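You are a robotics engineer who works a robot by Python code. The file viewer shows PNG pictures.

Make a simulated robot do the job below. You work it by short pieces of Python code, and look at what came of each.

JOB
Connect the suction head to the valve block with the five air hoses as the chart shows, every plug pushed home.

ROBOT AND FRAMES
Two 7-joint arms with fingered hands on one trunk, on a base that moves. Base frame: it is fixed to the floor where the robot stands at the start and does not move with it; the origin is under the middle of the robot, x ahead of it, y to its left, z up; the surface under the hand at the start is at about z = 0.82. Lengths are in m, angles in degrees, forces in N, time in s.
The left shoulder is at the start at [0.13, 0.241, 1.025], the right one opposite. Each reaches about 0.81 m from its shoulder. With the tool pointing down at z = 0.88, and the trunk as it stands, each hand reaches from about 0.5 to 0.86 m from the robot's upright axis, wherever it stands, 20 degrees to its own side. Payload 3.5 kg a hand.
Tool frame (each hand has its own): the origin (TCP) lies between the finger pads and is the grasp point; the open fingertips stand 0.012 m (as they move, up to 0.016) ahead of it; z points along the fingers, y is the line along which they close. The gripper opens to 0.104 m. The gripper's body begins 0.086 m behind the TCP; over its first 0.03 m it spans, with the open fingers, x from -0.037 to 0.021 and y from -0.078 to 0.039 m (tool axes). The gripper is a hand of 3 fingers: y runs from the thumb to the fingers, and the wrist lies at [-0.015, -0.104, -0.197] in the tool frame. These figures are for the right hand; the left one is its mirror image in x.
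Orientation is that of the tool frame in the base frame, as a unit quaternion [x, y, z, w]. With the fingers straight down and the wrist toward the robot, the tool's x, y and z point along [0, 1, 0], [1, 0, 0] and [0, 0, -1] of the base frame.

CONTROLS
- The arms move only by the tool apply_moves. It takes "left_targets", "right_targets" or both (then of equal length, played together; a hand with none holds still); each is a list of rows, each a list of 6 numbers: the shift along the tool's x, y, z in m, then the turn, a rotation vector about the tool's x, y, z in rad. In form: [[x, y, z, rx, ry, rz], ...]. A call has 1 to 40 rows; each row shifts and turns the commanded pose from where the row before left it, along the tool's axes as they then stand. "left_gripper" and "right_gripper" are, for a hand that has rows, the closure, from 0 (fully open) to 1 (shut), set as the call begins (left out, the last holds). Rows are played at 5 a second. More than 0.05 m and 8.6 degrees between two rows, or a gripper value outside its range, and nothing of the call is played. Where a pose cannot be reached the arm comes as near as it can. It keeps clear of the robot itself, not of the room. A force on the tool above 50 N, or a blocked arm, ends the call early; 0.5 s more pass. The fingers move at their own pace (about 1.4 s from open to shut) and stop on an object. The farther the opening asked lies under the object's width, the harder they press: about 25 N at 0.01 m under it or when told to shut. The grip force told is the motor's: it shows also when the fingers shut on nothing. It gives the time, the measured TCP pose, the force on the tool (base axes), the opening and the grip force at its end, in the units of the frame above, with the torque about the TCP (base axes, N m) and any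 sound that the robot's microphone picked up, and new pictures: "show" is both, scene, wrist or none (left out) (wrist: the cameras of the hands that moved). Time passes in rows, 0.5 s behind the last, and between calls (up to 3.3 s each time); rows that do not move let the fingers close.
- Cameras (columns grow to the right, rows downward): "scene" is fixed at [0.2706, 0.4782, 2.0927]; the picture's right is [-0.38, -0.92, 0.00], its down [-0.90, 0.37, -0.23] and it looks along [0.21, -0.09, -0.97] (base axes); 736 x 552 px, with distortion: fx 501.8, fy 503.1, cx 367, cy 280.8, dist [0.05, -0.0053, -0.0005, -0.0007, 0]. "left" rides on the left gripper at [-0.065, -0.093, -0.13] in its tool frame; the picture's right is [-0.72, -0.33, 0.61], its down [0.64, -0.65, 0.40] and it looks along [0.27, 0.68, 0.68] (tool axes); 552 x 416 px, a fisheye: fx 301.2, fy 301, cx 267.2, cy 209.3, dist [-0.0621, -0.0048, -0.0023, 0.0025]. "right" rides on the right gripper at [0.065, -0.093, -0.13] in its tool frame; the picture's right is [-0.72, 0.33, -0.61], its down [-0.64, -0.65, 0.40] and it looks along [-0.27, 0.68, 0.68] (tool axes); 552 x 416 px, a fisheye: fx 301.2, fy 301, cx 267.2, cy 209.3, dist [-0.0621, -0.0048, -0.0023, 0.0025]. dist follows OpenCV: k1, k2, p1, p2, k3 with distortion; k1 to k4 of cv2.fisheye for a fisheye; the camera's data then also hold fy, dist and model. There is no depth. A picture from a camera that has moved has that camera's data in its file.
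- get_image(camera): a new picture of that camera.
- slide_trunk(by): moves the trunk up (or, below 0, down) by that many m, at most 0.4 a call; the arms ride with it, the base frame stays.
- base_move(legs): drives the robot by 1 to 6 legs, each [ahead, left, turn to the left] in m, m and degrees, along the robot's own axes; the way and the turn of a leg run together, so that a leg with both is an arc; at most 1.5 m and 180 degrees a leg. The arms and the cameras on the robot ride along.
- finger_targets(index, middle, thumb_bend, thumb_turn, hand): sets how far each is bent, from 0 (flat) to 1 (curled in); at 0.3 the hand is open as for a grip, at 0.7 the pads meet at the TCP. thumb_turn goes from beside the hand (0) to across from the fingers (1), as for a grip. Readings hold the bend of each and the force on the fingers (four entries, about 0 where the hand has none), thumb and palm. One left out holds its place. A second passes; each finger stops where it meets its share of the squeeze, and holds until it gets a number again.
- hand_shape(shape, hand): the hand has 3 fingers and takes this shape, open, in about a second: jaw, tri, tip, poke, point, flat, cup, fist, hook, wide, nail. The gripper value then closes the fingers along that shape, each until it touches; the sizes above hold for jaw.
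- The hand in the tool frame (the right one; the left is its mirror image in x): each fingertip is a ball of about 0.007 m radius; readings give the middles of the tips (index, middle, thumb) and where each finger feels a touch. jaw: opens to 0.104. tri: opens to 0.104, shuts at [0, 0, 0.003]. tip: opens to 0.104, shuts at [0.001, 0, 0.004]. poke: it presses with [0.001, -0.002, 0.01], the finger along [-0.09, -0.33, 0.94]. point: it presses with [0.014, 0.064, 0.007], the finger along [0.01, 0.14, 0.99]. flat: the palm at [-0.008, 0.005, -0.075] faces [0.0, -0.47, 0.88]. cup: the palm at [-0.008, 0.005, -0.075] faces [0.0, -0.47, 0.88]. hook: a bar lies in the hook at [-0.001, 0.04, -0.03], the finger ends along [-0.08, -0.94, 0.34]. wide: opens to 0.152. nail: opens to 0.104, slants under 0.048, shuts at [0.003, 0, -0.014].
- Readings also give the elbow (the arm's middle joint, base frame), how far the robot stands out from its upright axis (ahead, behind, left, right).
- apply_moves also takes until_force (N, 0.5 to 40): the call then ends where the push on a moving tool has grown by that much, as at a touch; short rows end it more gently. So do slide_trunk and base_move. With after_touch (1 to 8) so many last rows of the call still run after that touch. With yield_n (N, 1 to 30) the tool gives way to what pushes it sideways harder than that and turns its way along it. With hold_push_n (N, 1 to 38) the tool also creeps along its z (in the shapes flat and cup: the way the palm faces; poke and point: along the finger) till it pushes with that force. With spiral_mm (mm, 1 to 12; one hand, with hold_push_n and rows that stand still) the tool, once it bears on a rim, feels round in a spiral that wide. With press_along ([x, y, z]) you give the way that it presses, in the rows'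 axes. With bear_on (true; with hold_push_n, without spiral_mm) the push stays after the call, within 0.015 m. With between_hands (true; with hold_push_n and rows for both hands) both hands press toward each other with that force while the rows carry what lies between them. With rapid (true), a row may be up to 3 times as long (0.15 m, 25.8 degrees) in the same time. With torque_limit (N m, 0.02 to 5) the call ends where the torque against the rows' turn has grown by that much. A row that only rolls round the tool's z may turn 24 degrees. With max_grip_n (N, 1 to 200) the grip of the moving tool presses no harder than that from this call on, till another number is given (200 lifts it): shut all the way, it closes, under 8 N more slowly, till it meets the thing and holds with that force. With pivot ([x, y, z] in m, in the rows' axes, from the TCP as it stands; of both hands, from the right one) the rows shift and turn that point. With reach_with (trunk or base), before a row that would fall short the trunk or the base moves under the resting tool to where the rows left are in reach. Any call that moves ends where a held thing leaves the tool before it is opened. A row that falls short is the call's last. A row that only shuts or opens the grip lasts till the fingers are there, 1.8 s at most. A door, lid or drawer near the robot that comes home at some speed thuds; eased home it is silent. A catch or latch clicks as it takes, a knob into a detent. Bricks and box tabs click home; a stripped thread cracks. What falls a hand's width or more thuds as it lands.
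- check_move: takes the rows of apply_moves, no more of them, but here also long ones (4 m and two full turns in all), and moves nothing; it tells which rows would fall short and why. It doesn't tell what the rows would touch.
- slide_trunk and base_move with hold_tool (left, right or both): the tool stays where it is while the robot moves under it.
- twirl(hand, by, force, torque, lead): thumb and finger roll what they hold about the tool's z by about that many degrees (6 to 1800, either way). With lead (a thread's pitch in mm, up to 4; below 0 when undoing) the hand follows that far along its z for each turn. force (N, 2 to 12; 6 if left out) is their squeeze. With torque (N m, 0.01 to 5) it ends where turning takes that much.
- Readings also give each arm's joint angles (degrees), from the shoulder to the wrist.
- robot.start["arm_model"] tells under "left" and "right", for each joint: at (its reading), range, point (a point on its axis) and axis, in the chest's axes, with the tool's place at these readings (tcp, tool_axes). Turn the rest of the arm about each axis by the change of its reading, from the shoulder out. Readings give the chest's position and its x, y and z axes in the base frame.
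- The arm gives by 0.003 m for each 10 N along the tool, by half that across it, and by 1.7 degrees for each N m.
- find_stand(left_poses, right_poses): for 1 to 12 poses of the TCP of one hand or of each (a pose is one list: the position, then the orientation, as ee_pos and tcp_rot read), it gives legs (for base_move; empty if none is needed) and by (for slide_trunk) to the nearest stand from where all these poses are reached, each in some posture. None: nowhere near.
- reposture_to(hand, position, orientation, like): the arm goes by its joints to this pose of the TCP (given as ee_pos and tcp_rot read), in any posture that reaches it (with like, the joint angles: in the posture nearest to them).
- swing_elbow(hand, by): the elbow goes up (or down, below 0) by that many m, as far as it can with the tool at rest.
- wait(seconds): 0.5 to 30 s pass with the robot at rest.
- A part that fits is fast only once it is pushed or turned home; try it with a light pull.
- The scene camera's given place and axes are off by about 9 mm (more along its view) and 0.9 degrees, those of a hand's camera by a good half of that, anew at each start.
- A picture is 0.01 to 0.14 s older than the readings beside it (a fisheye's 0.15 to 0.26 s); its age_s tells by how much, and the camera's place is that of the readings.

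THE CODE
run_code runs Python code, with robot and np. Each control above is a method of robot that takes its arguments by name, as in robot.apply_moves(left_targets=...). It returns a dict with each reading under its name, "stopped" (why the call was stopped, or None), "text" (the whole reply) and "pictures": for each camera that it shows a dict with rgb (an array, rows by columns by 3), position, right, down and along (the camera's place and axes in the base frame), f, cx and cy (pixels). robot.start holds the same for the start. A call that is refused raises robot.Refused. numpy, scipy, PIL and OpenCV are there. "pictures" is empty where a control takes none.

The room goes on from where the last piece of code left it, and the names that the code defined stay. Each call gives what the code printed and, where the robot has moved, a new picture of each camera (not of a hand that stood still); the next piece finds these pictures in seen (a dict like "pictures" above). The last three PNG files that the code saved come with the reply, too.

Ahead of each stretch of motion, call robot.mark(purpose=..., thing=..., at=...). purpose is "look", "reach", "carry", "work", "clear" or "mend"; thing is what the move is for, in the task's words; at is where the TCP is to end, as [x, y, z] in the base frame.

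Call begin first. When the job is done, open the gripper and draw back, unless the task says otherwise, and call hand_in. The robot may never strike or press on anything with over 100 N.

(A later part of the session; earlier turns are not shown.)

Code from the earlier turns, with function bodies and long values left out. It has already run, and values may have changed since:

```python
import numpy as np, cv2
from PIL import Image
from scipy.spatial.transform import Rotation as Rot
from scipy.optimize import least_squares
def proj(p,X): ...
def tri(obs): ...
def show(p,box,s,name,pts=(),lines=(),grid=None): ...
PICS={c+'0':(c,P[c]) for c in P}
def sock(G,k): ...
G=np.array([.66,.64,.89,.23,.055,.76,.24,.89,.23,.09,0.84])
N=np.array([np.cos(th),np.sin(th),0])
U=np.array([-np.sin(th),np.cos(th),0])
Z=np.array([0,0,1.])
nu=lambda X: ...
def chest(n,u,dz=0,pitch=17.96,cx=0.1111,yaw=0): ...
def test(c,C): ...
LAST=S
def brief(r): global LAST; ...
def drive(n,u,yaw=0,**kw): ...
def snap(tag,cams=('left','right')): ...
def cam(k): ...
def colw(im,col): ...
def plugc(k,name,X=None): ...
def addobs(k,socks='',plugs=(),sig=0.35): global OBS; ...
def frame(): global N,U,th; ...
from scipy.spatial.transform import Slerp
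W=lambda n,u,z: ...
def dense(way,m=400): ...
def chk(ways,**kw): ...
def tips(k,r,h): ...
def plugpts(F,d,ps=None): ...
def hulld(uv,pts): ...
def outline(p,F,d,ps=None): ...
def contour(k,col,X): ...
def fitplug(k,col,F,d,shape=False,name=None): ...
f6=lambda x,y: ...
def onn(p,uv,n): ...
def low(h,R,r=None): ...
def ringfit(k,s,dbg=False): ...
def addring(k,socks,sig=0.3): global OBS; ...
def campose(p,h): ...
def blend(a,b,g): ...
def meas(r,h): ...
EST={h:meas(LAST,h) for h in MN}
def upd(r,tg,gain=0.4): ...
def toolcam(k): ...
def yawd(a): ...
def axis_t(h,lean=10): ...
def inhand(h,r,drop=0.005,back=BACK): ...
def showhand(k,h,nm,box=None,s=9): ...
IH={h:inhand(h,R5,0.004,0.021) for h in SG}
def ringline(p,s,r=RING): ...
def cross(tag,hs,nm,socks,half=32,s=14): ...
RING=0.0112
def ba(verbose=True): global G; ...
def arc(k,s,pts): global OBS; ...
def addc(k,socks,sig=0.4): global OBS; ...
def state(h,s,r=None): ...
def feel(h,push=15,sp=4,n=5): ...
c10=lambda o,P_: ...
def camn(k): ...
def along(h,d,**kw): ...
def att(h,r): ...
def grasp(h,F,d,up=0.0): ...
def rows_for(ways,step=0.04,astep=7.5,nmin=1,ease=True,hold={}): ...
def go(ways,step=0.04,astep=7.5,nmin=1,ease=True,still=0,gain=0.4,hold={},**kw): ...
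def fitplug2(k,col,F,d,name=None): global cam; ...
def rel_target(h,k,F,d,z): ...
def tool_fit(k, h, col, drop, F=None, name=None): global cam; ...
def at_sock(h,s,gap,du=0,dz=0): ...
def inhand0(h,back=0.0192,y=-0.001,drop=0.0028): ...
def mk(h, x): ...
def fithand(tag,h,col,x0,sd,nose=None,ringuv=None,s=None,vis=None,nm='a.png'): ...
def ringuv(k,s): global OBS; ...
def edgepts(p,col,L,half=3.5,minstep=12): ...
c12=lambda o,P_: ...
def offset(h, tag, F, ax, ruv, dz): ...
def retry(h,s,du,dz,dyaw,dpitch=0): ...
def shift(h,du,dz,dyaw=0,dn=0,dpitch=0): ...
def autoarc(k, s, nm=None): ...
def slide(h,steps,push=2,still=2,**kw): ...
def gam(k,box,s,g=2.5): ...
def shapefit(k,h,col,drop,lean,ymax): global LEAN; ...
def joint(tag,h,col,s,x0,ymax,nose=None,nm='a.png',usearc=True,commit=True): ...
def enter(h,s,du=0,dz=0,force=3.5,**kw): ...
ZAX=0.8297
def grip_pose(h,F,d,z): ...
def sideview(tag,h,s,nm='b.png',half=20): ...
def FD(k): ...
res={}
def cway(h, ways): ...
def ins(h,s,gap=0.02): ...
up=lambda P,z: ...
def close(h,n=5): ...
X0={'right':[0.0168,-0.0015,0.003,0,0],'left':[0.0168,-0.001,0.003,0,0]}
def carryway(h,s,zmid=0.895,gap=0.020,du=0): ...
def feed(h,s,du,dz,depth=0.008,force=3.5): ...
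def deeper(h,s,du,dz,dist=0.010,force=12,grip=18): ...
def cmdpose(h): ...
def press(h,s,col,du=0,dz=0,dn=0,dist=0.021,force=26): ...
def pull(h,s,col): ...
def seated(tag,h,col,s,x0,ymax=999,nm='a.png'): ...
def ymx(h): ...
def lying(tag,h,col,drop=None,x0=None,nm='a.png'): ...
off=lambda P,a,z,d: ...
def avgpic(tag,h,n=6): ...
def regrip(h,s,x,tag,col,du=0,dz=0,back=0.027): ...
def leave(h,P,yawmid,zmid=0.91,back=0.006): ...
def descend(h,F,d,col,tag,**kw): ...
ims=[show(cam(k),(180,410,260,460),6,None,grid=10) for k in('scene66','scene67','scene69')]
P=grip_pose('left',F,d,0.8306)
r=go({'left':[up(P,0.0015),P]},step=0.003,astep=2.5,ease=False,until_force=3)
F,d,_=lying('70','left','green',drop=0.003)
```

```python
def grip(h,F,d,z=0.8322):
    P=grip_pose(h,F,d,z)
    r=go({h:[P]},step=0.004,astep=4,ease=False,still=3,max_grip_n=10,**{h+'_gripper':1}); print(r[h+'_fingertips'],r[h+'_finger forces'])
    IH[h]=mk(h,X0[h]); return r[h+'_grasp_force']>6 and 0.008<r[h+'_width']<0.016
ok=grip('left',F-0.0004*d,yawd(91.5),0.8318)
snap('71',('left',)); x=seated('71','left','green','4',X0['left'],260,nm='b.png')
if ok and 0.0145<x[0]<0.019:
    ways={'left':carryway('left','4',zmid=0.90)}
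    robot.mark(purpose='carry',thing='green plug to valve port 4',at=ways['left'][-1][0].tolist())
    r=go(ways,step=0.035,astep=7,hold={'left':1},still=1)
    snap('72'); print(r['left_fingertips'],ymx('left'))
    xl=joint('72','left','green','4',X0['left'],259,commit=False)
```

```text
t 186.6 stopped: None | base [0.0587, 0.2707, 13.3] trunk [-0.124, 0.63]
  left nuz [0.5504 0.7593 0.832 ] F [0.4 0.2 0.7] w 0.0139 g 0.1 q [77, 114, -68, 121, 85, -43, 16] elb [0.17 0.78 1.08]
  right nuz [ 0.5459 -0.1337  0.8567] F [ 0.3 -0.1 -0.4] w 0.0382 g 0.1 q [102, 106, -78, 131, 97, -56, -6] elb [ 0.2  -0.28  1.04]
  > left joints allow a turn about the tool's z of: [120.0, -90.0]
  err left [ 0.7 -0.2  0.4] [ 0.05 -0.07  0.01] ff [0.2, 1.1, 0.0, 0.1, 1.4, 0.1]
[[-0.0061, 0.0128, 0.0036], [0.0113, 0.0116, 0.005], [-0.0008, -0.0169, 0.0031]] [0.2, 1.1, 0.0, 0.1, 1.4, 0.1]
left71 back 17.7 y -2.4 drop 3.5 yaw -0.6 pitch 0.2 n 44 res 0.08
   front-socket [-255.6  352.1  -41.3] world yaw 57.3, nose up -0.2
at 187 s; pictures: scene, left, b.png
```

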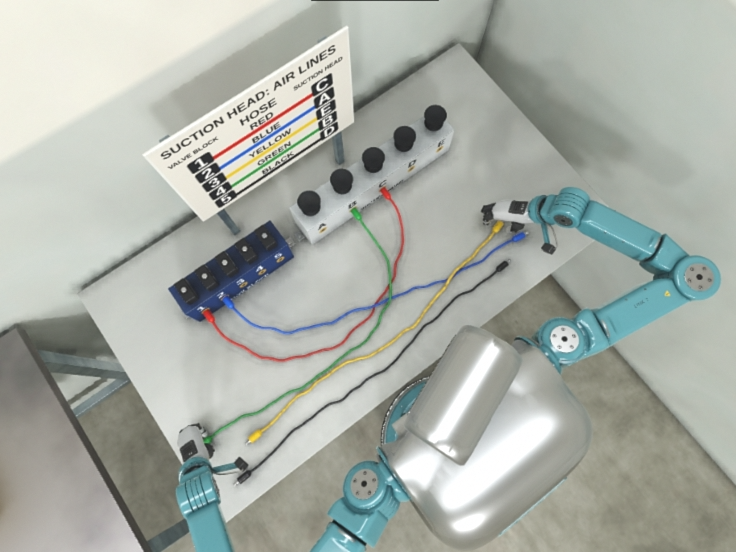

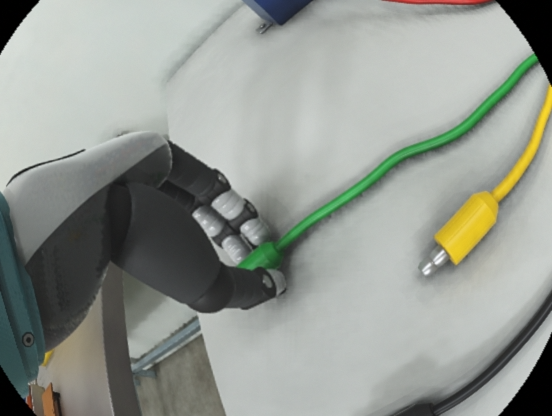

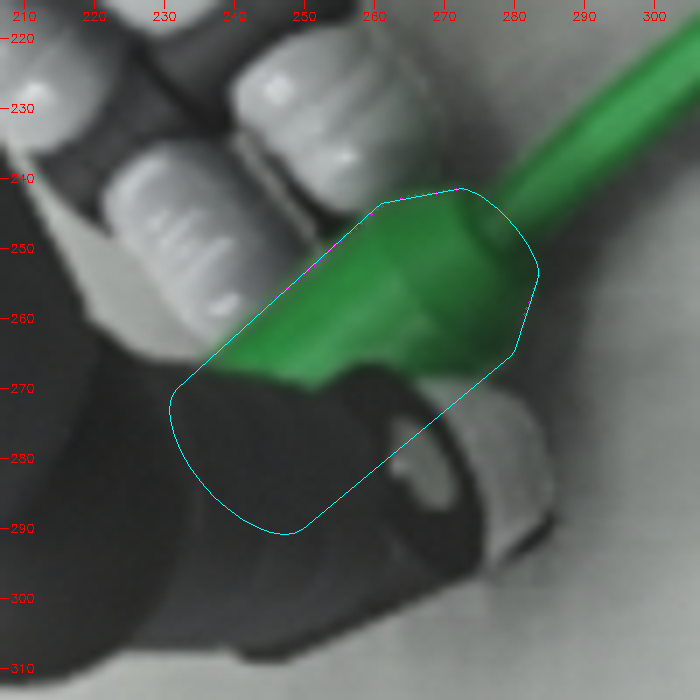

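```python
r=close('left',1)
if r['left_grasp_force']>6:
    ways={'left':carryway('left','4',zmid=0.90)}
    robot.mark(purpose='carry',thing='green plug to valve port 4',at=ways['left'][-1][0].tolist())
    r=go(ways,step=0.035,astep=7,still=1)
    snap('72'); print(r['left_fingertips'],ymx('left'))
    xl=joint('72','left','green','4',X0['left'],260,commit=False)
```

```text
t 187.4 stopped: None | base [0.0587, 0.2707, 13.3] trunk [-0.124, 0.63]
  left nuz [0.5501 0.7593 0.8316] F [ 0.  -0.3  2.2] w 0.0128 g 9.8 q [77, 114, -68, 121, 85, -43, 16] elb [0.17 0.78 1.08]
  right nuz [ 0.5458 -0.1337  0.8566] F [ 0.5 -0.5  0. ] w 0.0382 g 0.0 q [102, 106, -78, 131, 97, -56, -6] elb [ 0.2  -0.28  1.04]
  > left joints allow a turn about the tool's z of: [120.0, -90.0]
[[-0.0061, 0.0104, 0.003], [0.0111, 0.0115, 0.004], [-0.0009, -0.0157, 0.0031]] [5.2, 3.5, 0.1, 0.1, 10.5, 0.0]
t 191.4 stopped: None | base [0.0587, 0.2707, 13.3] trunk [-0.124, 0.63]
  left nuz [0.7654 0.4235 0.8703] F [ 0.2 -0.7 -0.5] w 0.0118 g 10.4 q [98, 29, -58, 62, 100, -89, -60] elb [0.52 0.62 0.99]
  right nuz [ 0.5459 -0.1336  0.8567] F [ 1. -0.  0.] w 0.0382 g 0.1 q [102, 106, -78, 131, 97, -56, -6] elb [ 0.2  -0.28  1.04]
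  > left joints allow a turn about the tool's z of: [30.0, -210.0]
  err left [ 0.8 -0.2 -2.1] [ 0.05 -0.04 -0.12] ff [4.9, 3.8, 0.0, 0.0, 8.6, 0.1]
[[-0.0062, 0.0111, 0.0034], [0.0111, 0.0115, 0.004], [-0.0002, -0.0165, 0.0025]] 262.16378007282475
no arc
left72 back 18.1 y -3.2 drop 3.4 yaw -1.4 pitch -0.2 dt [0. 0. 0.] n 40 res 0.23
   nose-hole [-3.4  2.9 -1.2] world yaw 1.4, nose up 0.2
at 192 s; pictures: scene, left, a.png
```

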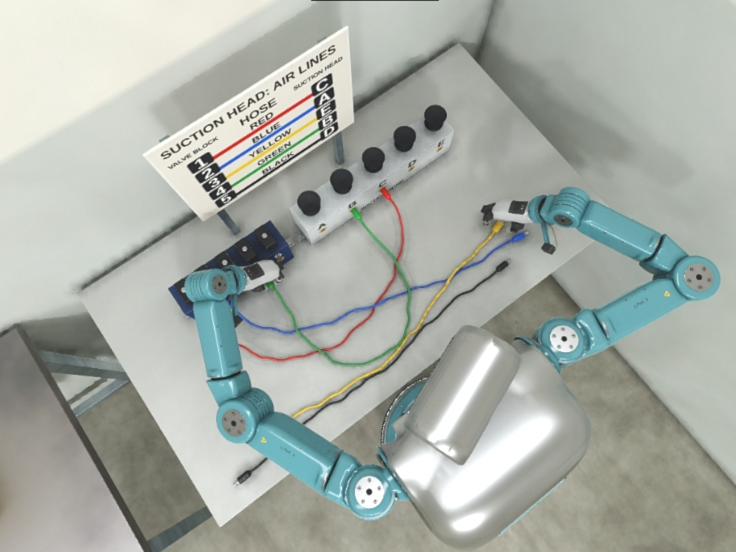

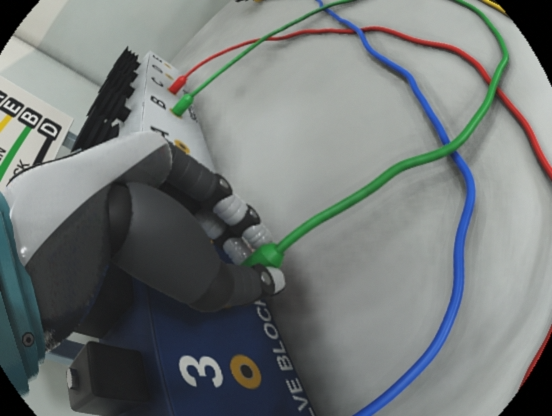

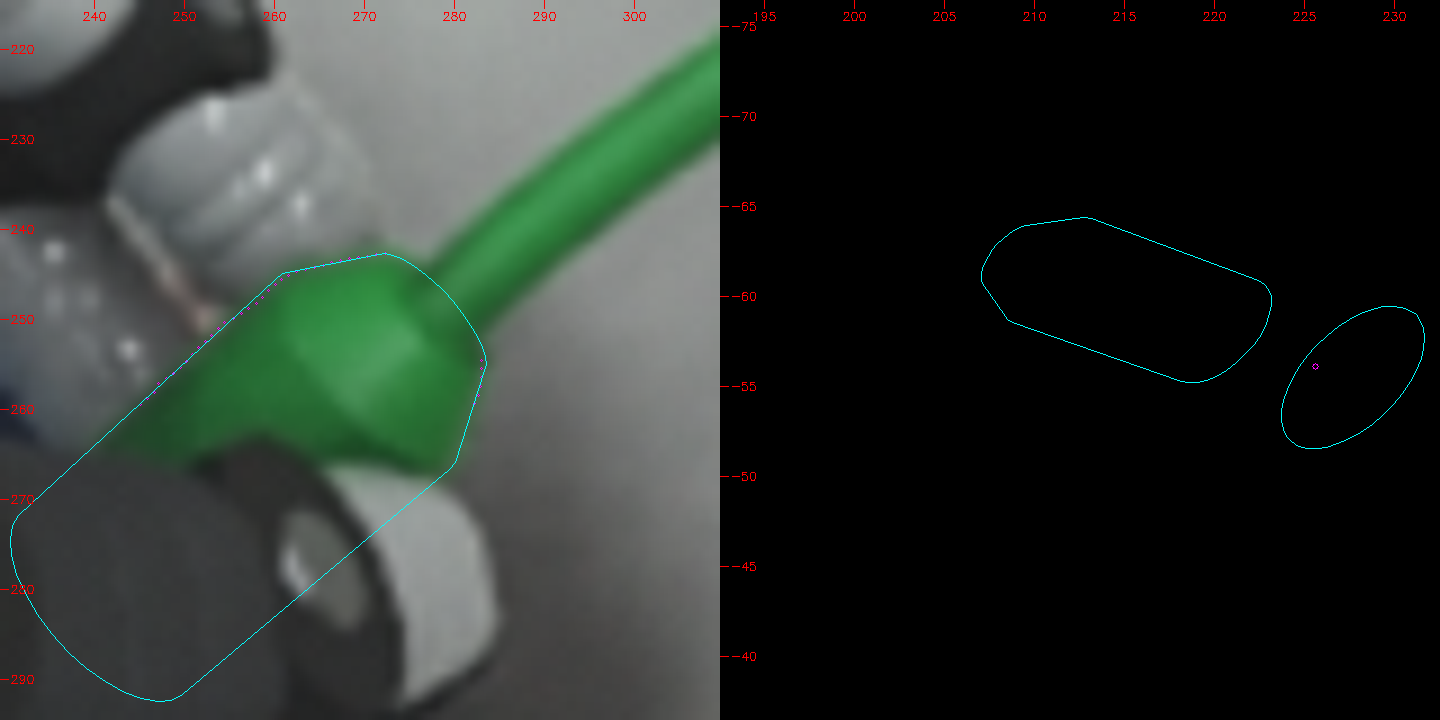

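```python
def ringdt(tag,h,ss):
    k=h+tag; p=toolcam(k); t,R=EST[h]; uv={s:ringuv(k,s) for s in ss}
    f=lambda e:np.r_[np.concatenate([(proj(p,(sock(G,s)-t-e)@R)-uv[s])/0.4 for s in ss]),e/0.001]
    e=least_squares(f,np.zeros(3),x_scale=0.001).x; print('dt',(nu(e)*1e3).round(1),'res',(f(np.zeros(3))[:-3]*.4).round(2),(f(e)[:-3]*.4).round(2)); return e
e=ringdt('72','left','3')
x=seated('72','left','green','4',xl,265)
sv=EST['left']; EST['left']=campose(PICS['left62'][1],'left'); ringdt('62','left','1'); EST['left']=sv
```

```text
left72 3 [-0.6  1.3]
dt [-0.3 -0.2 -0.2] res [ 0.51 -0.46] [ 0.02 -0.03]
left72 back 18.1 y -3.0 drop 3.6 yaw -1.0 pitch -0.5 n 52 res 0.17
   front-socket [-18.4   2.2  -1.3] world yaw 1.0, nose up 0.5
left62 1 [-2.2  1.6]
dt [-1.1 -0.5 -0.8] res [ 2.19 -1.57] [ 0.1  -0.09]
at 192 s; pictures: a.png
```

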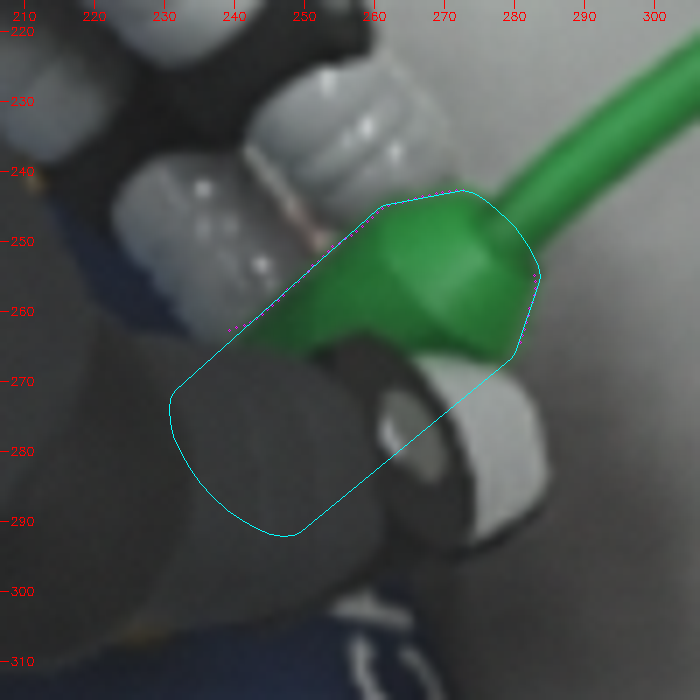

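```python
xl=np.array([0.0180,-0.0028,0.0034,np.radians(-0.3),np.radians(-0.2)]); IH['left']=mk('left',xl)
EST['left']=(EST['left'][0]+e,EST['left'][1])
r=feed('left','4',0,0.0003)
snap('73',('left',)); x=seated('73','left','green','4',xl,264)
```

```text
t 193.7 stopped: stopped in row 9 (left hand): the force on the tool changed by as much as was asked; the commanded pose now lies on the row's line, as far along as the tool got | base [0.0587, 0.2707, 13.3] trunk [-0.124, 0.631]
  left nuz [0.7736 0.4227 0.8729] F [-1.1 -0.7  0.2] w 0.0116 g 10.0 q [99, 27, -58, 58, 100, -90, -61] elb [0.52 0.61 0.99]
  right nuz [ 0.5459 -0.1337  0.8567] F [-0.1  0.  -0.5] w 0.0382 g 0.1 q [102, 106, -78, 131, 97, -56, -6] elb [ 0.2  -0.28  1.04]
  > left joints allow a turn about the tool's z of: [20.0, -200.0]
  > stopped in row 9 (left hand): the force on the tool changed by as much as was asked; the commanded pose now lies on the row's line, as far along as the tool got
  est left [0.7736 0.4221 0.8733]
   left front - socket (mm) [-10.4   0.    0.2] F [-1.1 -0.7  0.2] M [ 0.01 -0.   -0.02] tips [[-0.0062, 0.0111, 0.0034], [0.0111, 0.0115, 0.004], [-0.0002, -0.0162, 0.0026]] [5.2, 4.0, 0.0, 0.0, 8.8, 0.0]
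left73 back 17.8 y -2.7 drop 3.8 yaw -0.2 pitch -0.3 n 52 res 0.15
   front-socket [-10.6  -0.1  -0.2] world yaw 0.1, nose up 0.2
at 194 s; pictures: scene, left, a.png
```

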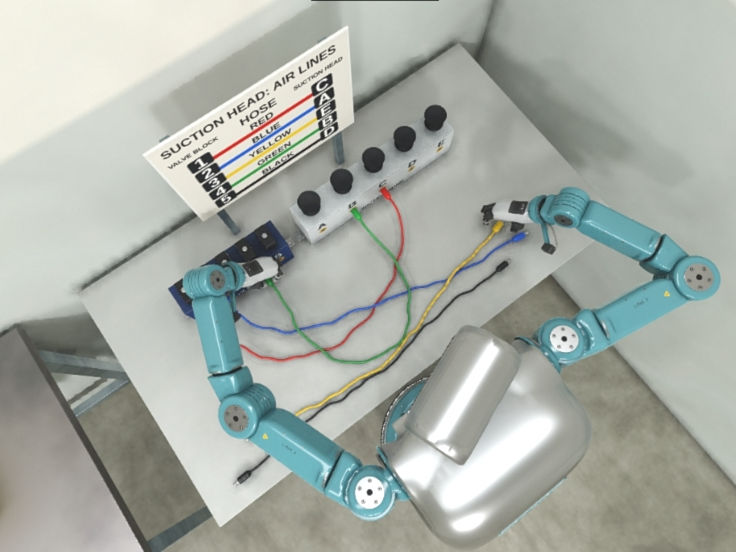

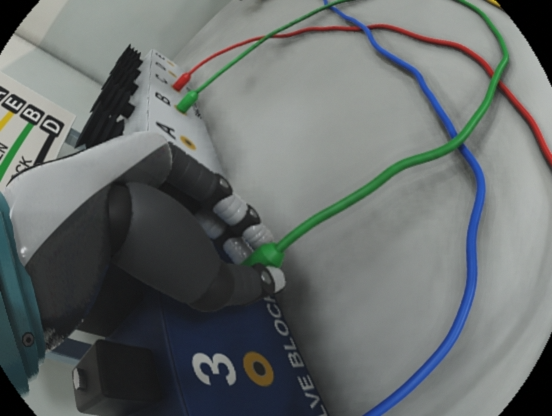

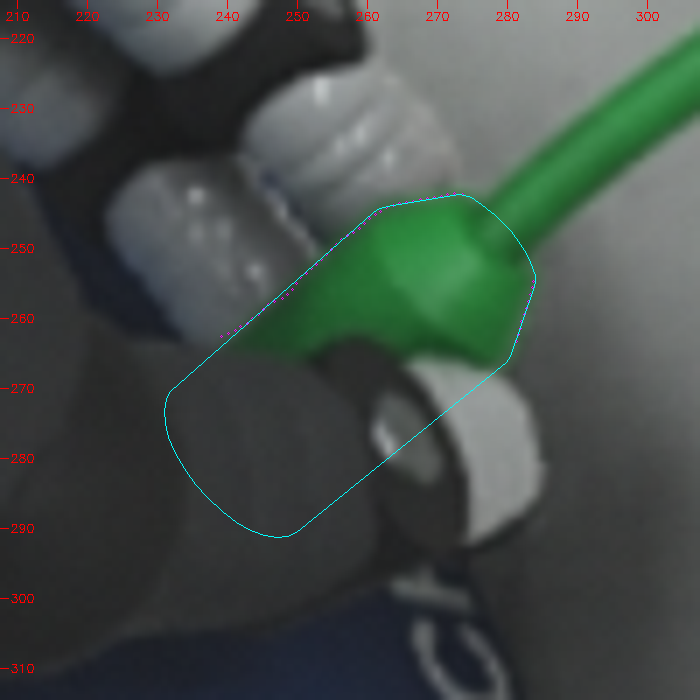

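```python
def stage2(h,s,col,x,tag,du=0,dz=0):
    r=deeper(h,s,du,dz,dist=0.011,force=13)
    snap(tag,(h,)); x=seated(tag,h,col,s,x,ymx(h)+(0 if h=='left' else -3),nm='b.png')
    t,R=meas(LAST,h); gap=-(t+R@mk(h,x)[0]-sock(G,s))@N; print('gap',gap)
    if gap<0.009 and abs(np.array(r[h+'_wrist_force'])@N)>3:
        sd=(x[1]+0.0013)*(1 if h=='right' else -1)
        x=regrip(h,s,x,tag+'r',col,du=sd*0.7)
    return x
x=stage2('left','4','green',x,'74')
```

```text
t 195.9 stopped: stopped in row 7 (left hand): the force on the tool changed by as much as was asked; the commanded pose now lies on the row's line, as far along as the tool got | base [0.0587, 0.2708, 13.3] trunk [-0.124, 0.631]
  left nuz [0.7785 0.4214 0.8735] F [-6.2 -0.2  0.8] w 0.0098 g 18.1 q [100, 25, -58, 54, 99, -91, -64] elb [0.53 0.6  0.99]
  right nuz [ 0.5456 -0.1336  0.8569] F [0.2 0.5 0.2] w 0.0382 g 0.0 q [102, 106, -78, 131, 97, -56, -6] elb [ 0.2  -0.28  1.04]
  > left joints allow a turn about the tool's z of: [20.0, -200.0]
  > stopped in row 7 (left hand): the force on the tool changed by as much as was asked; the commanded pose now lies on the row's line, as far along as the tool got
  est left [0.7784 0.4217 0.873 ]
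   left front - socket (mm) [-5.6 -0.6 -0.3] F [-6.2 -0.2  0.8] M [ 0.01  0.03 -0.01] tips [[-0.0046, 0.0113, 0.004], [0.0111, 0.0115, 0.004], [-0.0025, -0.0149, 0.003]] [11.1, 6.4, 0.0, 0.1, 18.1, 0.0]
left74 back 16.6 y -2.0 drop 4.2 yaw -2.4 pitch 0.5 n 42 res 0.17
   front-socket [-7.  -0.7 -1.2] world yaw 1.8, nose up -1.0
gap 0.007013183165380343
t 197.1 stopped: None | base [0.0587, 0.2707, 13.3] trunk [-0.124, 0.631]
  left nuz [0.7673 0.4244 0.8726] F [0.6 0.2 0.4] w 0.0225 g 0.0 q [98, 29, -57, 62, 99, -90, -59] elb [0.52 0.62 0.99]
  right nuz [ 0.5459 -0.1337  0.8567] F [ 0.2 -0.3 -0.2] w 0.0382 g 0.1 q [102, 106, -78, 131, 97, -56, -6] elb [ 0.2  -0.28  1.04]
  > left joints allow a turn about the tool's z of: [30.0, -210.0]
  err left [-1.   1.7 -0.4] [ 0.31 -0.07  0.42] ff [0.0, 0.0, 0.0, 0.1, 0.1, 0.0]
left74r back 27.1 y -3.1 drop 3.3 yaw 1.2 pitch -0.6 n 39 res 0.12
   front-socket [-7.3  0.5  0.1] world yaw -1.0, nose up 0.6
at 197 s; pictures: scene, left, b.png, a.png
```

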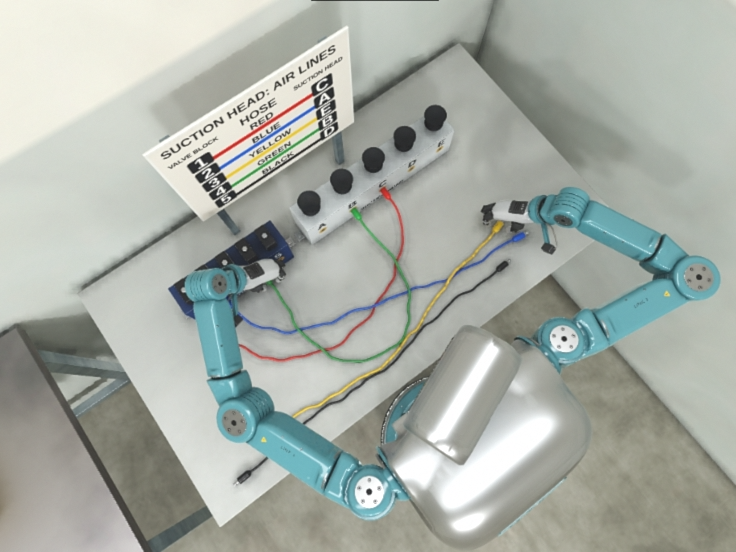

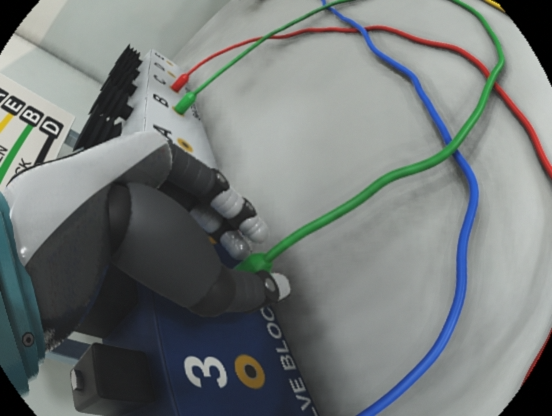

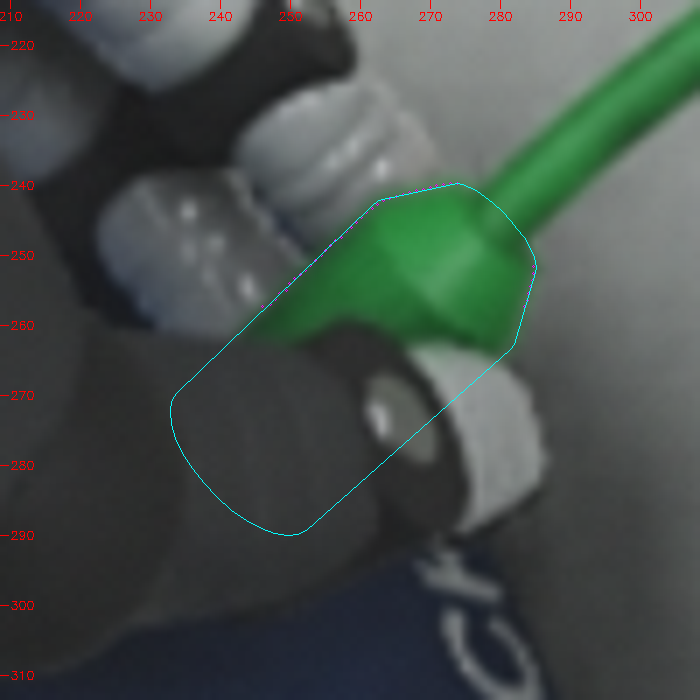

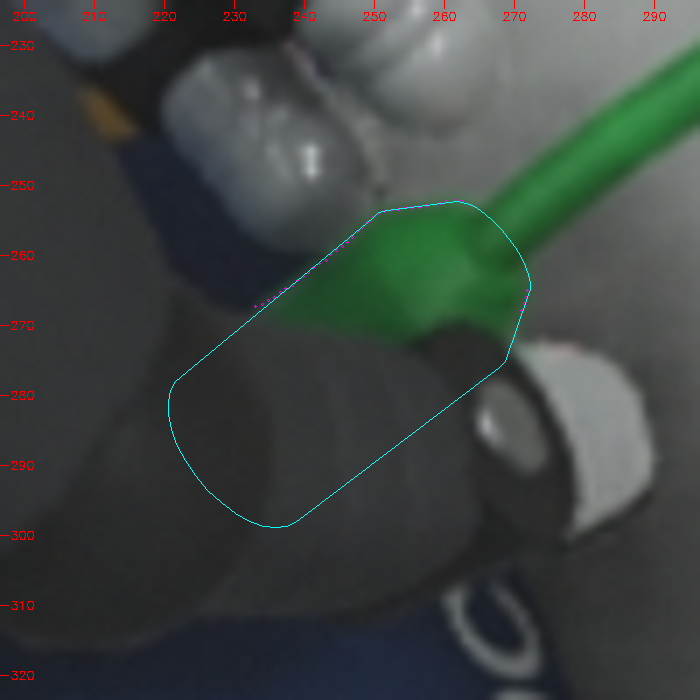

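```python
r=press('left','4','green',du=0.0014,dn=0.0016,dist=0.030,force=34)
if 'snap' in r['text']: r=pull('left','4','green')
snap('75',('left','scene','right'))
```

```text
t 198.4 stopped: None | base [0.0586, 0.2707, 13.3] trunk [-0.124, 0.631]
  left nuz [0.7685 0.4247 0.8722] F [-2.9  0.5  0.8] w 0.0078 g 17.1 q [98, 29, -57, 61, 99, -90, -59] elb [0.52 0.62 0.99]
  right nuz [ 0.5458 -0.1336  0.8568] F [0.4 0.8 0. ] w 0.0382 g 0.1 q [102, 106, -78, 131, 97, -56, -6] elb [ 0.2  -0.28  1.04]
  > left joints allow a turn about the tool's z of: [30.0, -210.0]
  err left [-1.   0.3 -0.2] [0.14 0.01 0.21] ff [9.2, 7.6, 0.1, 0.0, 16.5, 0.0]
t 200.9 stopped: stopped in row 10 (left hand): the force on the tool changed by as much as was asked; the commanded pose now lies on the row's line, as far along as the tool got | base [0.0589, 0.2708, 13.3] trunk [-0.124, 0.63]
  left nuz [0.7762 0.4237 0.873 ] F [-12.9   1.4   3. ] w 0.0063 g 25.2 q [99, 26, -57, 54, 99, -92, -63] elb [0.53 0.6  1.  ]
  right nuz [ 0.5452 -0.1341  0.8572] F [-0.3  0.2 -0.1] w 0.0382 g 0.2 q [102, 106, -78, 131, 97, -56, -6] elb [ 0.2  -0.28  1.04]
  > left joints allow a turn about the tool's z of: [20.0, -200.0]
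  > heard: snap
  > stopped in row 10 (left hand): the force on the tool changed by as much as was asked; the commanded pose now lies on the row's line, as far along as the tool got
  est left [0.7762 0.4233 0.8733]
   left front - socket (mm) [-7.8  1.  -0.1] F [-12.9   1.4   3. ] M [ 0.01  0.05 -0.13] tips [[-0.0066, 0.0091, 0.0038], [0.0129, 0.0122, 0.0053], [-0.0044, -0.0121, 0.0037]] [16.3, 10.2, 0.0, 0.1, 24.2, 0.0]
t 202.2 stopped: None | base [0.0588, 0.2708, 13.3] trunk [-0.124, 0.63]
  left nuz [0.7728 0.4255 0.8718] F [7.2 1.8 1.1] w 0.0052 g 24.6 q [98, 28, -56, 60, 98, -90, -60] elb [0.53 0.61 0.99]
  right nuz [ 0.5465 -0.1324  0.8559] F [ 0.4 -0.2 -0.9] w 0.0382 g 0.1 q [102, 106, -78, 131, 97, -56, -6] elb [ 0.2  -0.28  1.04]
  > left joints allow a turn about the tool's z of: [30.0, -210.0]
  err left [ 0.2  1.6 -0.9] [-0.25 -1.39  0.72] ff [4.5, 11.3, 0.0, 0.0, 22.3, 0.0]
   left front - socket (mm) [-12.5   1.7  -0.3] F [7.2 1.8 1.1] M [-0.02 -0.03  0.03] tips [[-0.0114, 0.0047, 0.0031], [0.0095, 0.0123, 0.0044], [-0.0031, -0.0117, 0.0038]] [4.5, 11.3, 0.0, 0.0, 22.3, 0.0]
at 202 s; pictures: scene, left
```

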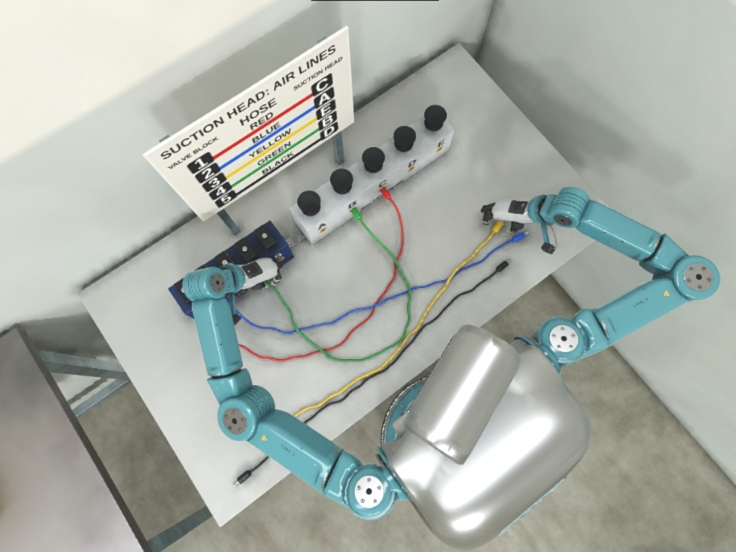

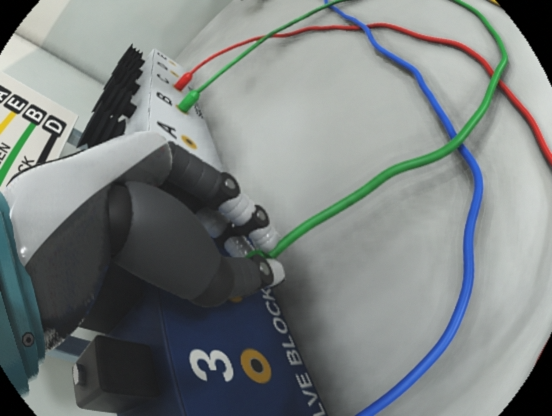

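```python
DB=0.012*N-0.085*U
Fl,dl=res['yelL']; gyl=grip_pose('left',Fl,dl,0.832); P=(gyl[0]-DB+0.04*Z,gyl[1])
ways={'left':leave('left',P,46,zmid=0.915)}
rw=rows_for(ways,hold={'left':2}); c=robot.check_move(**rw); print(c['text'])
if 'every row' in c['text']:
    robot.mark(purpose='reach',thing='yellow hose, left plug',at=P[0].tolist())
    r=go(ways,hold={'left':2},left_gripper=0.64,max_grip_n=10)
    snap('76',('left','scene','right'))
    Fy,dy,_=lying('76','right','yellow',x0=[0.0195,-0.001,-0.08]); print(nu(Fy),np.degrees(np.arctan2(dy@U,dy@N)))
```

```text
every row is in reach
left fingertips at the last pose, as now bent (base frame): [[0.303, 0.827, 0.871], [0.303, 0.845, 0.87], [0.284, 0.828, 0.872]]
t 207.1 stopped: None | base [0.0587, 0.2707, 13.3] trunk [-0.124, 0.63]
  left nuz [0.4752 0.7453 0.874 ] F [ 0.6  0.5 -0.2] w 0.0369 g 0.0 q [84, 130, -68, 133, 93, -45, 13] elb [0.09 0.74 1.11]
  right nuz [ 0.5461 -0.1336  0.8584] F [ 0.6 -0.2 -0.3] w 0.0382 g 0.1 q [102, 106, -78, 131, 97, -56, -6] elb [ 0.2  -0.29  1.04]
  > left joints allow a turn about the tool's z of: [120.0, -40.0]
  err left [ 1.1 -0.4  2.2] [-0.08 -0.02 -0.18] ff [0.0, 0.0, 0.0, 0.0, 0.1, 0.1]
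right76 back 21.6 side 1.8 yaw -14.5 (drop 27.2) 0.05 75
[ 0.5537 -0.1533  0.8297] -74.49475382881775
at 207 s; pictures: scene, left, a.png
```

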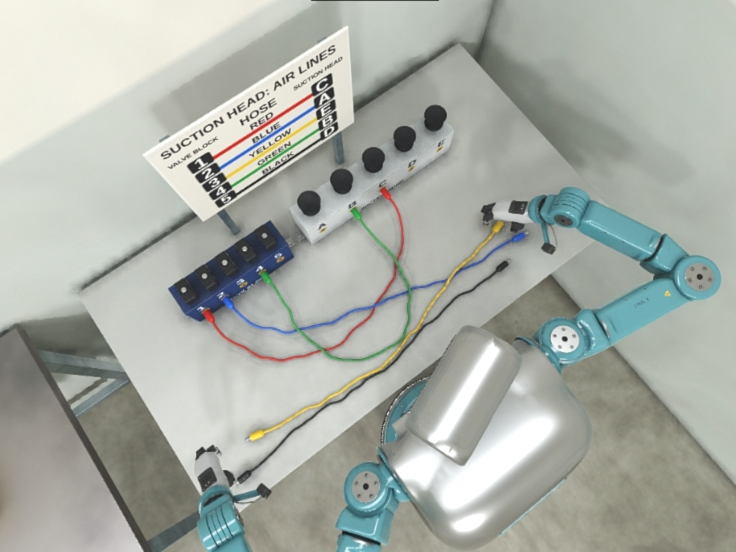

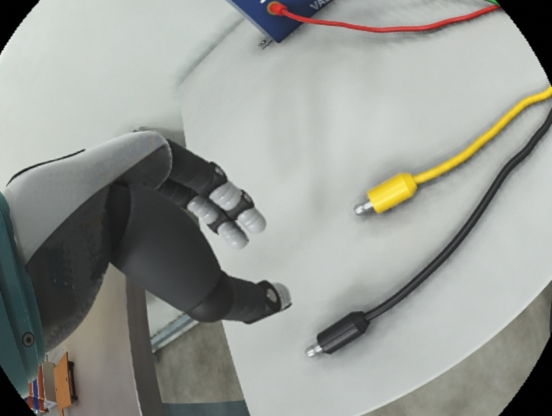

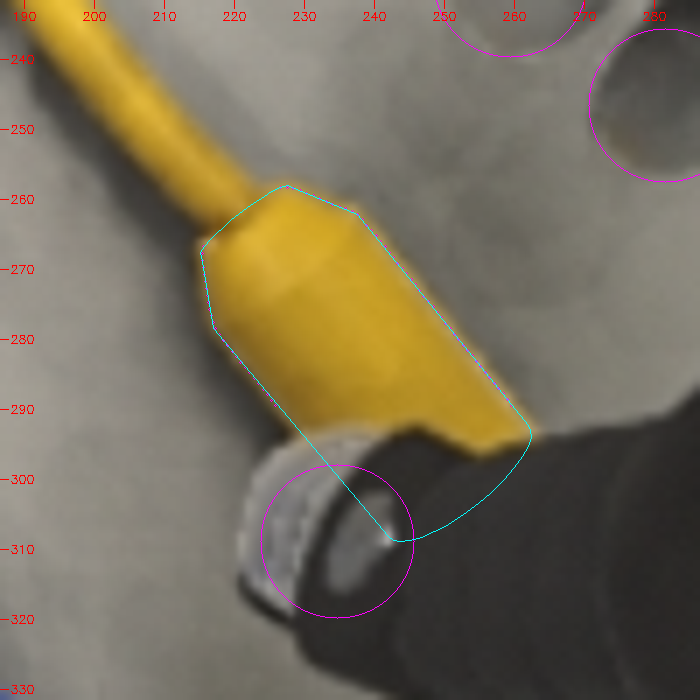

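```python
P=grip_pose('right',Fy,dy,0.8314)
IH['right']=mk('right',X0['right']); E0=at_sock('right','E',0.045,0.002,0.008); E0=(E0[0]-DB,E0[1])
c=cway('right',[P,up(P,0.04),E0])
if 'every row' in c['text']:
    robot.mark(purpose='reach',thing='yellow hose, right plug',at=P[0].tolist())
    F,d=descend('right',Fy,dy,'yellow','77')
```

```text
right every row is in reach
right fingertips at the last pose, as now bent (base frame): [[0.709, 0.139, 0.876], [0.726, 0.143, 0.876], [0.727, 0.088, 0.877]]
t 209.1 stopped: stopped in row 5 (right hand): the force on the tool changed by as much as was asked; the commanded pose now lies on the row's line, as far along as the tool got | base [0.0587, 0.2707, 13.3] trunk [-0.125, 0.629]
  left nuz [0.4756 0.7451 0.8741] F [-0.4 -0.9 -0.5] w 0.0369 g 0.1 q [84, 130, -68, 133, 93, -46, 13] elb [0.09 0.74 1.11]
  right nuz [ 0.5518 -0.1381  0.8331] F [-0.7 -0.8  1.4] w 0.0382 g 0.0 q [97, 106, -80, 136, 79, -52, 18] elb [ 0.2  -0.28  1.04]
  > right joints allow a turn about the tool's z of: [20.0, -200.0]
  > stopped in row 5 (right hand): the force on the tool changed by as much as was asked; the commanded pose now lies on the row's line, as far along as the tool got
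  est right [ 0.5512 -0.1376  0.8327]
right77 back 16.6 side -1.0 yaw -0.1 (drop 3.0) 0.17 114
[ 0.5547 -0.1539  0.8297] -74.5 [[0.0073, 0.0257, 0.0038], [-0.0114, 0.0263, 0.0037], [0.0, -0.0274, 0.0035]] [0.8, 0.2, 0.0, 0.0, 0.1, 0.0]
at 209 s; pictures: scene, right, a.png
```

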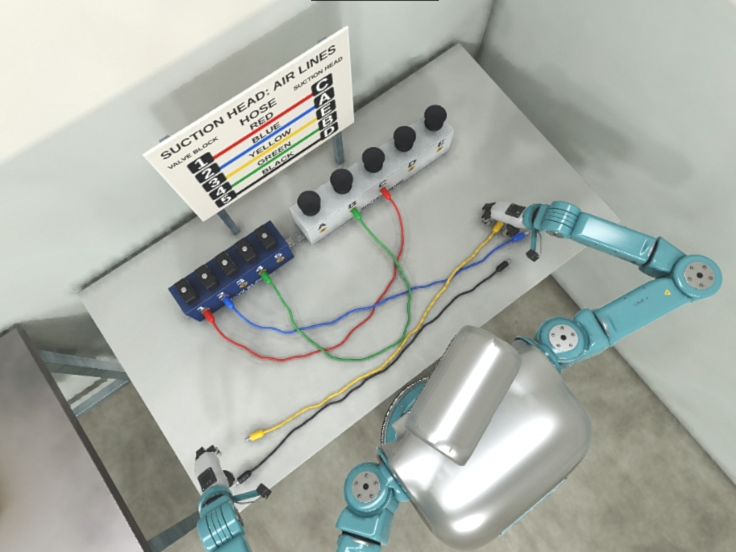

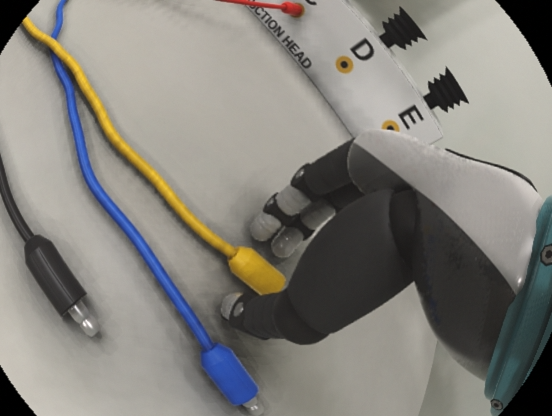

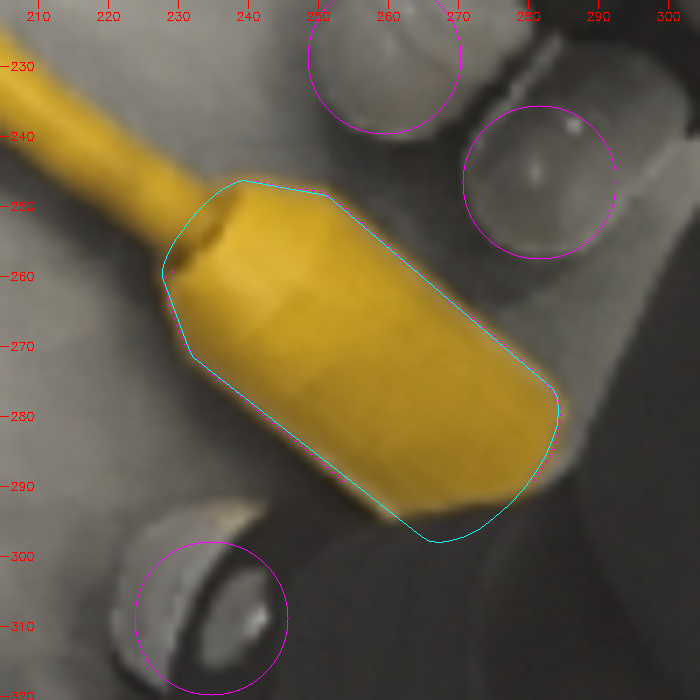

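```python
r=close('right',5)
if r['right_grasp_force']>6 and 0.008<r['right_width']<0.016:
    t,R=EST['right']; E0=at_sock('right','E',0.055,0.002,0.008); E0=(E0[0]-DB,E0[1])
    Rm=Slerp([0,1],Rot.from_matrix([R,E0[1]]))([0.15]).as_matrix(); a=t+0.15*(E0[0]-t); a[2]=t[2]+0.032
    robot.mark(purpose='carry',thing='yellow plug to suction head port E',at=at_sock('right','E',0.02)[0].tolist())
    r=go({'right':[(t+0.008*Z,R),(a,Rm[0]),E0]},step=0.035,astep=7)
    b=nu(np.r_[r['robot x, y, heading'][:2],0]); r=drive(b[0]+0.012,b[1]-0.085)
    for h in('left','right'): EST[h]=meas(r,h); print(h,nu(EST[h][0]))
    print(r['right_fingertips'])
    snap('78'); x=seated('78','right','yellow','E',X0['right'],273)
```

```text
t 211.2 stopped: None | base [0.0587, 0.2707, 13.3] trunk [-0.125, 0.629]
  left nuz [0.4755 0.7452 0.8741] F [ 0.1 -0.1  1. ] w 0.0369 g 0.0 q [84, 130, -68, 133, 93, -46, 13] elb [0.09 0.74 1.11]
  right nuz [ 0.5517 -0.1376  0.8332] F [0.1 1.1 1.8] w 0.0114 g 10.0 q [97, 106, -80, 136, 79, -52, 18] elb [ 0.2  -0.29  1.04]
  > right joints allow a turn about the tool's z of: [20.0, -200.0]
[[0.0059, 0.0098, 0.0032], [-0.0107, 0.0114, 0.0042], [0.0002, -0.0174, 0.0027]] [8.3, 2.4, 0.0, 0.0, 9.8, 0.0]
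t 214.2 stopped: None | base [0.0587, 0.2707, 13.3] trunk [-0.125, 0.629]
  left nuz [0.4757 0.7452 0.8741] F [-0.2 -0.7 -0.6] w 0.0369 g 0.0 q [83, 130, -68, 133, 93, -45, 13] elb [0.09 0.74 1.11]
  right nuz [ 0.7167 -0.0491  0.8812] F [-0.6  1.   0. ] w 0.0114 g 10.2 q [103, 52, -71, 70, 116, -89, -69] elb [ 0.46 -0.2   1.02]
  > right joints allow a turn about the tool's z of: [250.0, -90.0]
  err right [-1.1  1.5 -0.5] [-0.17  0.27 -0.09] ff [7.7, 2.3, 0.0, 0.1, 9.8, 0.0]
t 215.8 stopped: None | base [0.0927, 0.1931, 13.0] trunk [-0.126, 0.628]
  left nuz [0.4893 0.6591 0.8743] F [-0.1  0.  -0.1] w 0.0369 g 0.0 q [83, 130, -68, 133, 93, -45, 13] elb [0.11 0.66 1.11]
  right nuz [ 0.7268 -0.138   0.8782] F [ 0.8  0.9 -1.1] w 0.0108 g 10.3 q [103, 52, -71, 71, 116, -89, -69] elb [ 0.46 -0.29  1.02]
left [0.4897 0.6584 0.8752]
right [ 0.7267 -0.1373  0.8783]
[[0.0078, 0.0095, 0.0053], [-0.011, 0.0113, 0.0038], [0.0002, -0.0174, 0.0027]]
right78 back 16.1 y -3.3 drop 3.0 yaw 4.7 pitch -1.6 n 63 res 0.09
   front-socket [-59.5  -0.5   6.2] world yaw 4.2, nose up 1.5
at 216 s; pictures: scene, right, left, a.png
```

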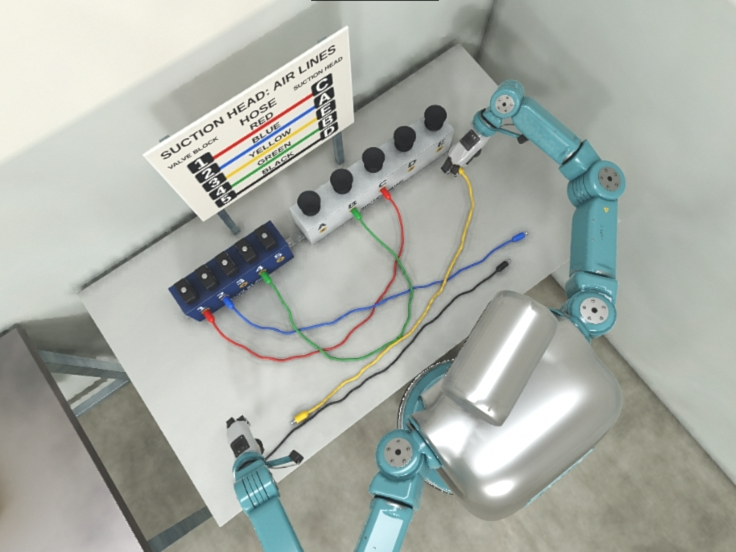

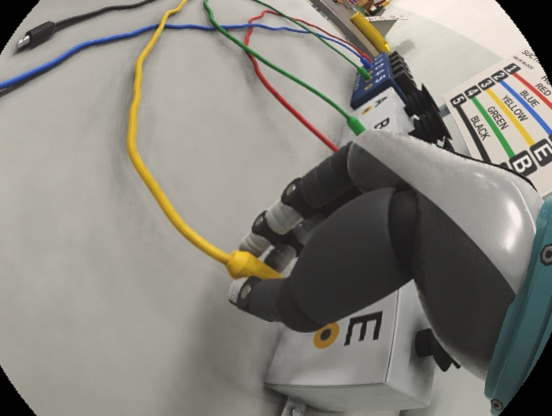

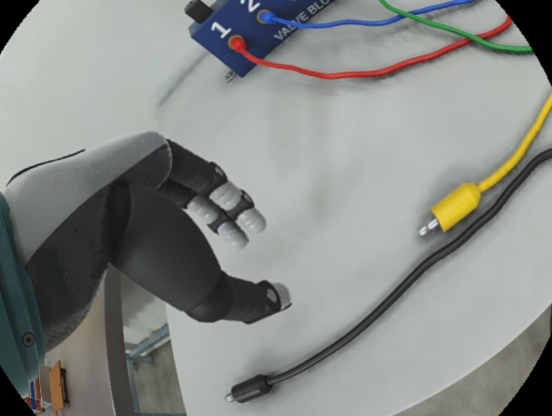

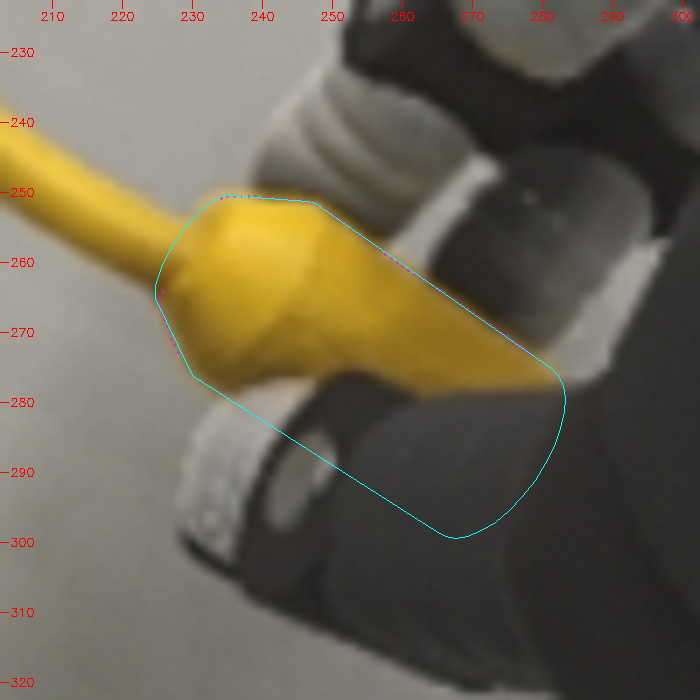

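```python
uv=autoarc('right78','E','a.png'); ringuv('right78','E'); ringuv('right78','A'); ringuv('right77','D')
def arcdt(tag,h,s):
    k=h+tag; p=toolcam(k); t,R=EST[h]; uv=autoarc(k,s)
    f=lambda e:np.r_[(proj(p,(sock(G,s)-t-e)@R)-uv)/0.4,e/0.001]
    e=least_squares(f,np.zeros(3),x_scale=0.001).x; print('dt',(nu(e)*1e3).round(1),'res',(f(np.zeros(3))[:-3]*.4).round(2)); return e
e=arcdt('78','right','E')
print([k for k in PICS if k.startswith('right')])
for tg in('37','38','39','40','41'):
    if 'right'+tg in PICS:
        print(tg,(nu(campose(PICS['right'+tg][1],'right')[0]-sock(G,'C'))*1e3).round(1)); autoarc('right'+tg,'C')
```

```text
right78 E ring shift [-0.74  0.59] 58
right78 E [-0.3  2.2]
right78 A [-0.3  0.4]
right77 D [ 0.4 -1.3]
right78 E ring shift [-0.74  0.59] 58
dt [-0.1  1.   0.6] res [ 1.   -1.46]
['right0', 'right1', 'right2', 'right3', 'right4', 'right5', 'right6', 'right7', 'right8', 'right9', 'right10', 'right11', 'right12', 'right13', 'right14', 'right15', 'right16', 'right17', 'right18', 'right19', 'right20', 'right21', 'right22', 'right23', 'right24', 'right25', 'right26', 'right27', 'right28', 'right29', 'right30', 'right31', 'right32', 'right33', 'right34', 'right35', 'right36', 'right37', 'right38', 'right39', 'right40', 'right41', 'right42', 'right43', 'right44', 'right45', 'right46', 'right47', 'right48', 'right49', 'right50', 'right51', 'right52', 'right53', 'right54', 'right55', 'right56', 'right57', 'right58', 'right59', 'right62', 'right63', 'right72', 'right75', 'right76', 'right77', 'right78']
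37 [ -92.6 -106.   -37.7]
right37 C ring shift [-3.39 -1.65] 60
38 [ -92.7 -105.8  -35.8]
right38 C ring shift [ 1.94 -2.86] 60
39 [-36.8   2.1   2.8]
no arc
40 [-34.6   0.5   1.9]
no arc
41 [-28.7   2.8   2.9]
no arc
at 216 s; pictures: a.png
```

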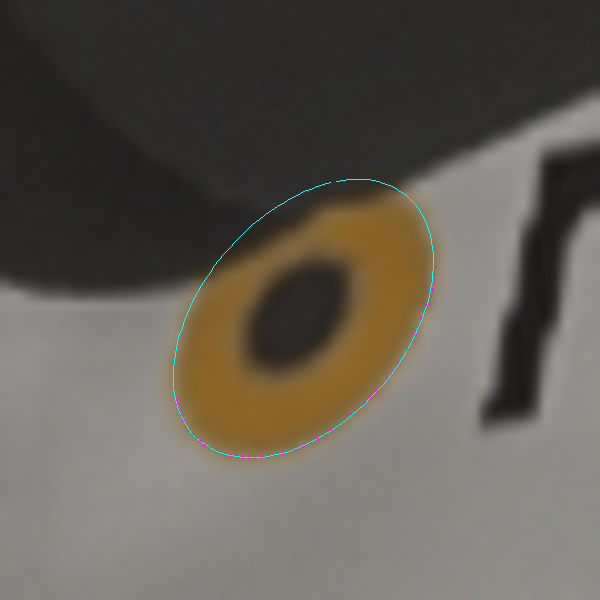

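```python
p=cam('right58'); q=dict(p); q['rgb']=(255*(p['rgb']/255)**0.6).astype(np.uint8)
def rl(p,s,du,dz=0):
    an=np.linspace(0,2*np.pi,60); return proj(p,sock(G,s)+du*U+dz*Z+RING*(np.outer(np.cos(an),U)+np.outer(np.sin(an),Z)))
show(q,(255,285,305,325),18,'a.png',[],[rl(p,'B',0),rl(p,'B',0.0025,-0.0004)],grid=5)
print(RING,(nu(campose(PICS['right58'][1],'right')[0]-sock(G,'B'))*1e3).round(1))
for k in ('right51','right52','right53','right54','right55','right56','right57','right58'):
    print(k,(nu(campose(PICS[k][1],'right')[0]-sock(G,'B'))*1e3).round(1),end=' ')
    ringuv(k,'5'); 
for k in ('right41','right42','right45','right46'):
    ringuv(k,'A')
for k in('left59','left62','left63','left72','left73'): ringuv(k,'A')
```

```text
0.0112 [-24.8   3.2   1.7]
right51 [-35.8   2.7   1. ] right51 5 [1.5 2. ]
right52 [-28.    5.1   3.4] right52 5 [ 1.1 -1. ]
right53 [-23.    3.8   3.7] right53 5 [ 1.  -1.2]
right54 [-27.9   1.2   3.5] right54 5 [ 1.  -0.3]
right55 [-25.7   4.1   1.8] right55 5 [ 0.3 -1. ]
right56 [-22.8   2.9   2.2] right56 5 [ 0.2 -0.4]
right57 [-33.4   1.8   1.4] right57 5 [-0.9 -0.2]
right58 [-24.8   3.2   1.7] right58 5 [0.7 0.5]
right41 A [ 0.8 -1.8]
right42 A [ 0.6 -0.4]
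right45 A [ 1.1 -0.9]
right46 A [ 0.6 -1.3]
left59 A [0.6 6.9]
left62 A [0.1 0.7]
left63 A [-0.6  0.5]
left72 A [-0.2  0.3]
left73 A [-0.4 -0.6]
at 216 s; pictures: a.png
```

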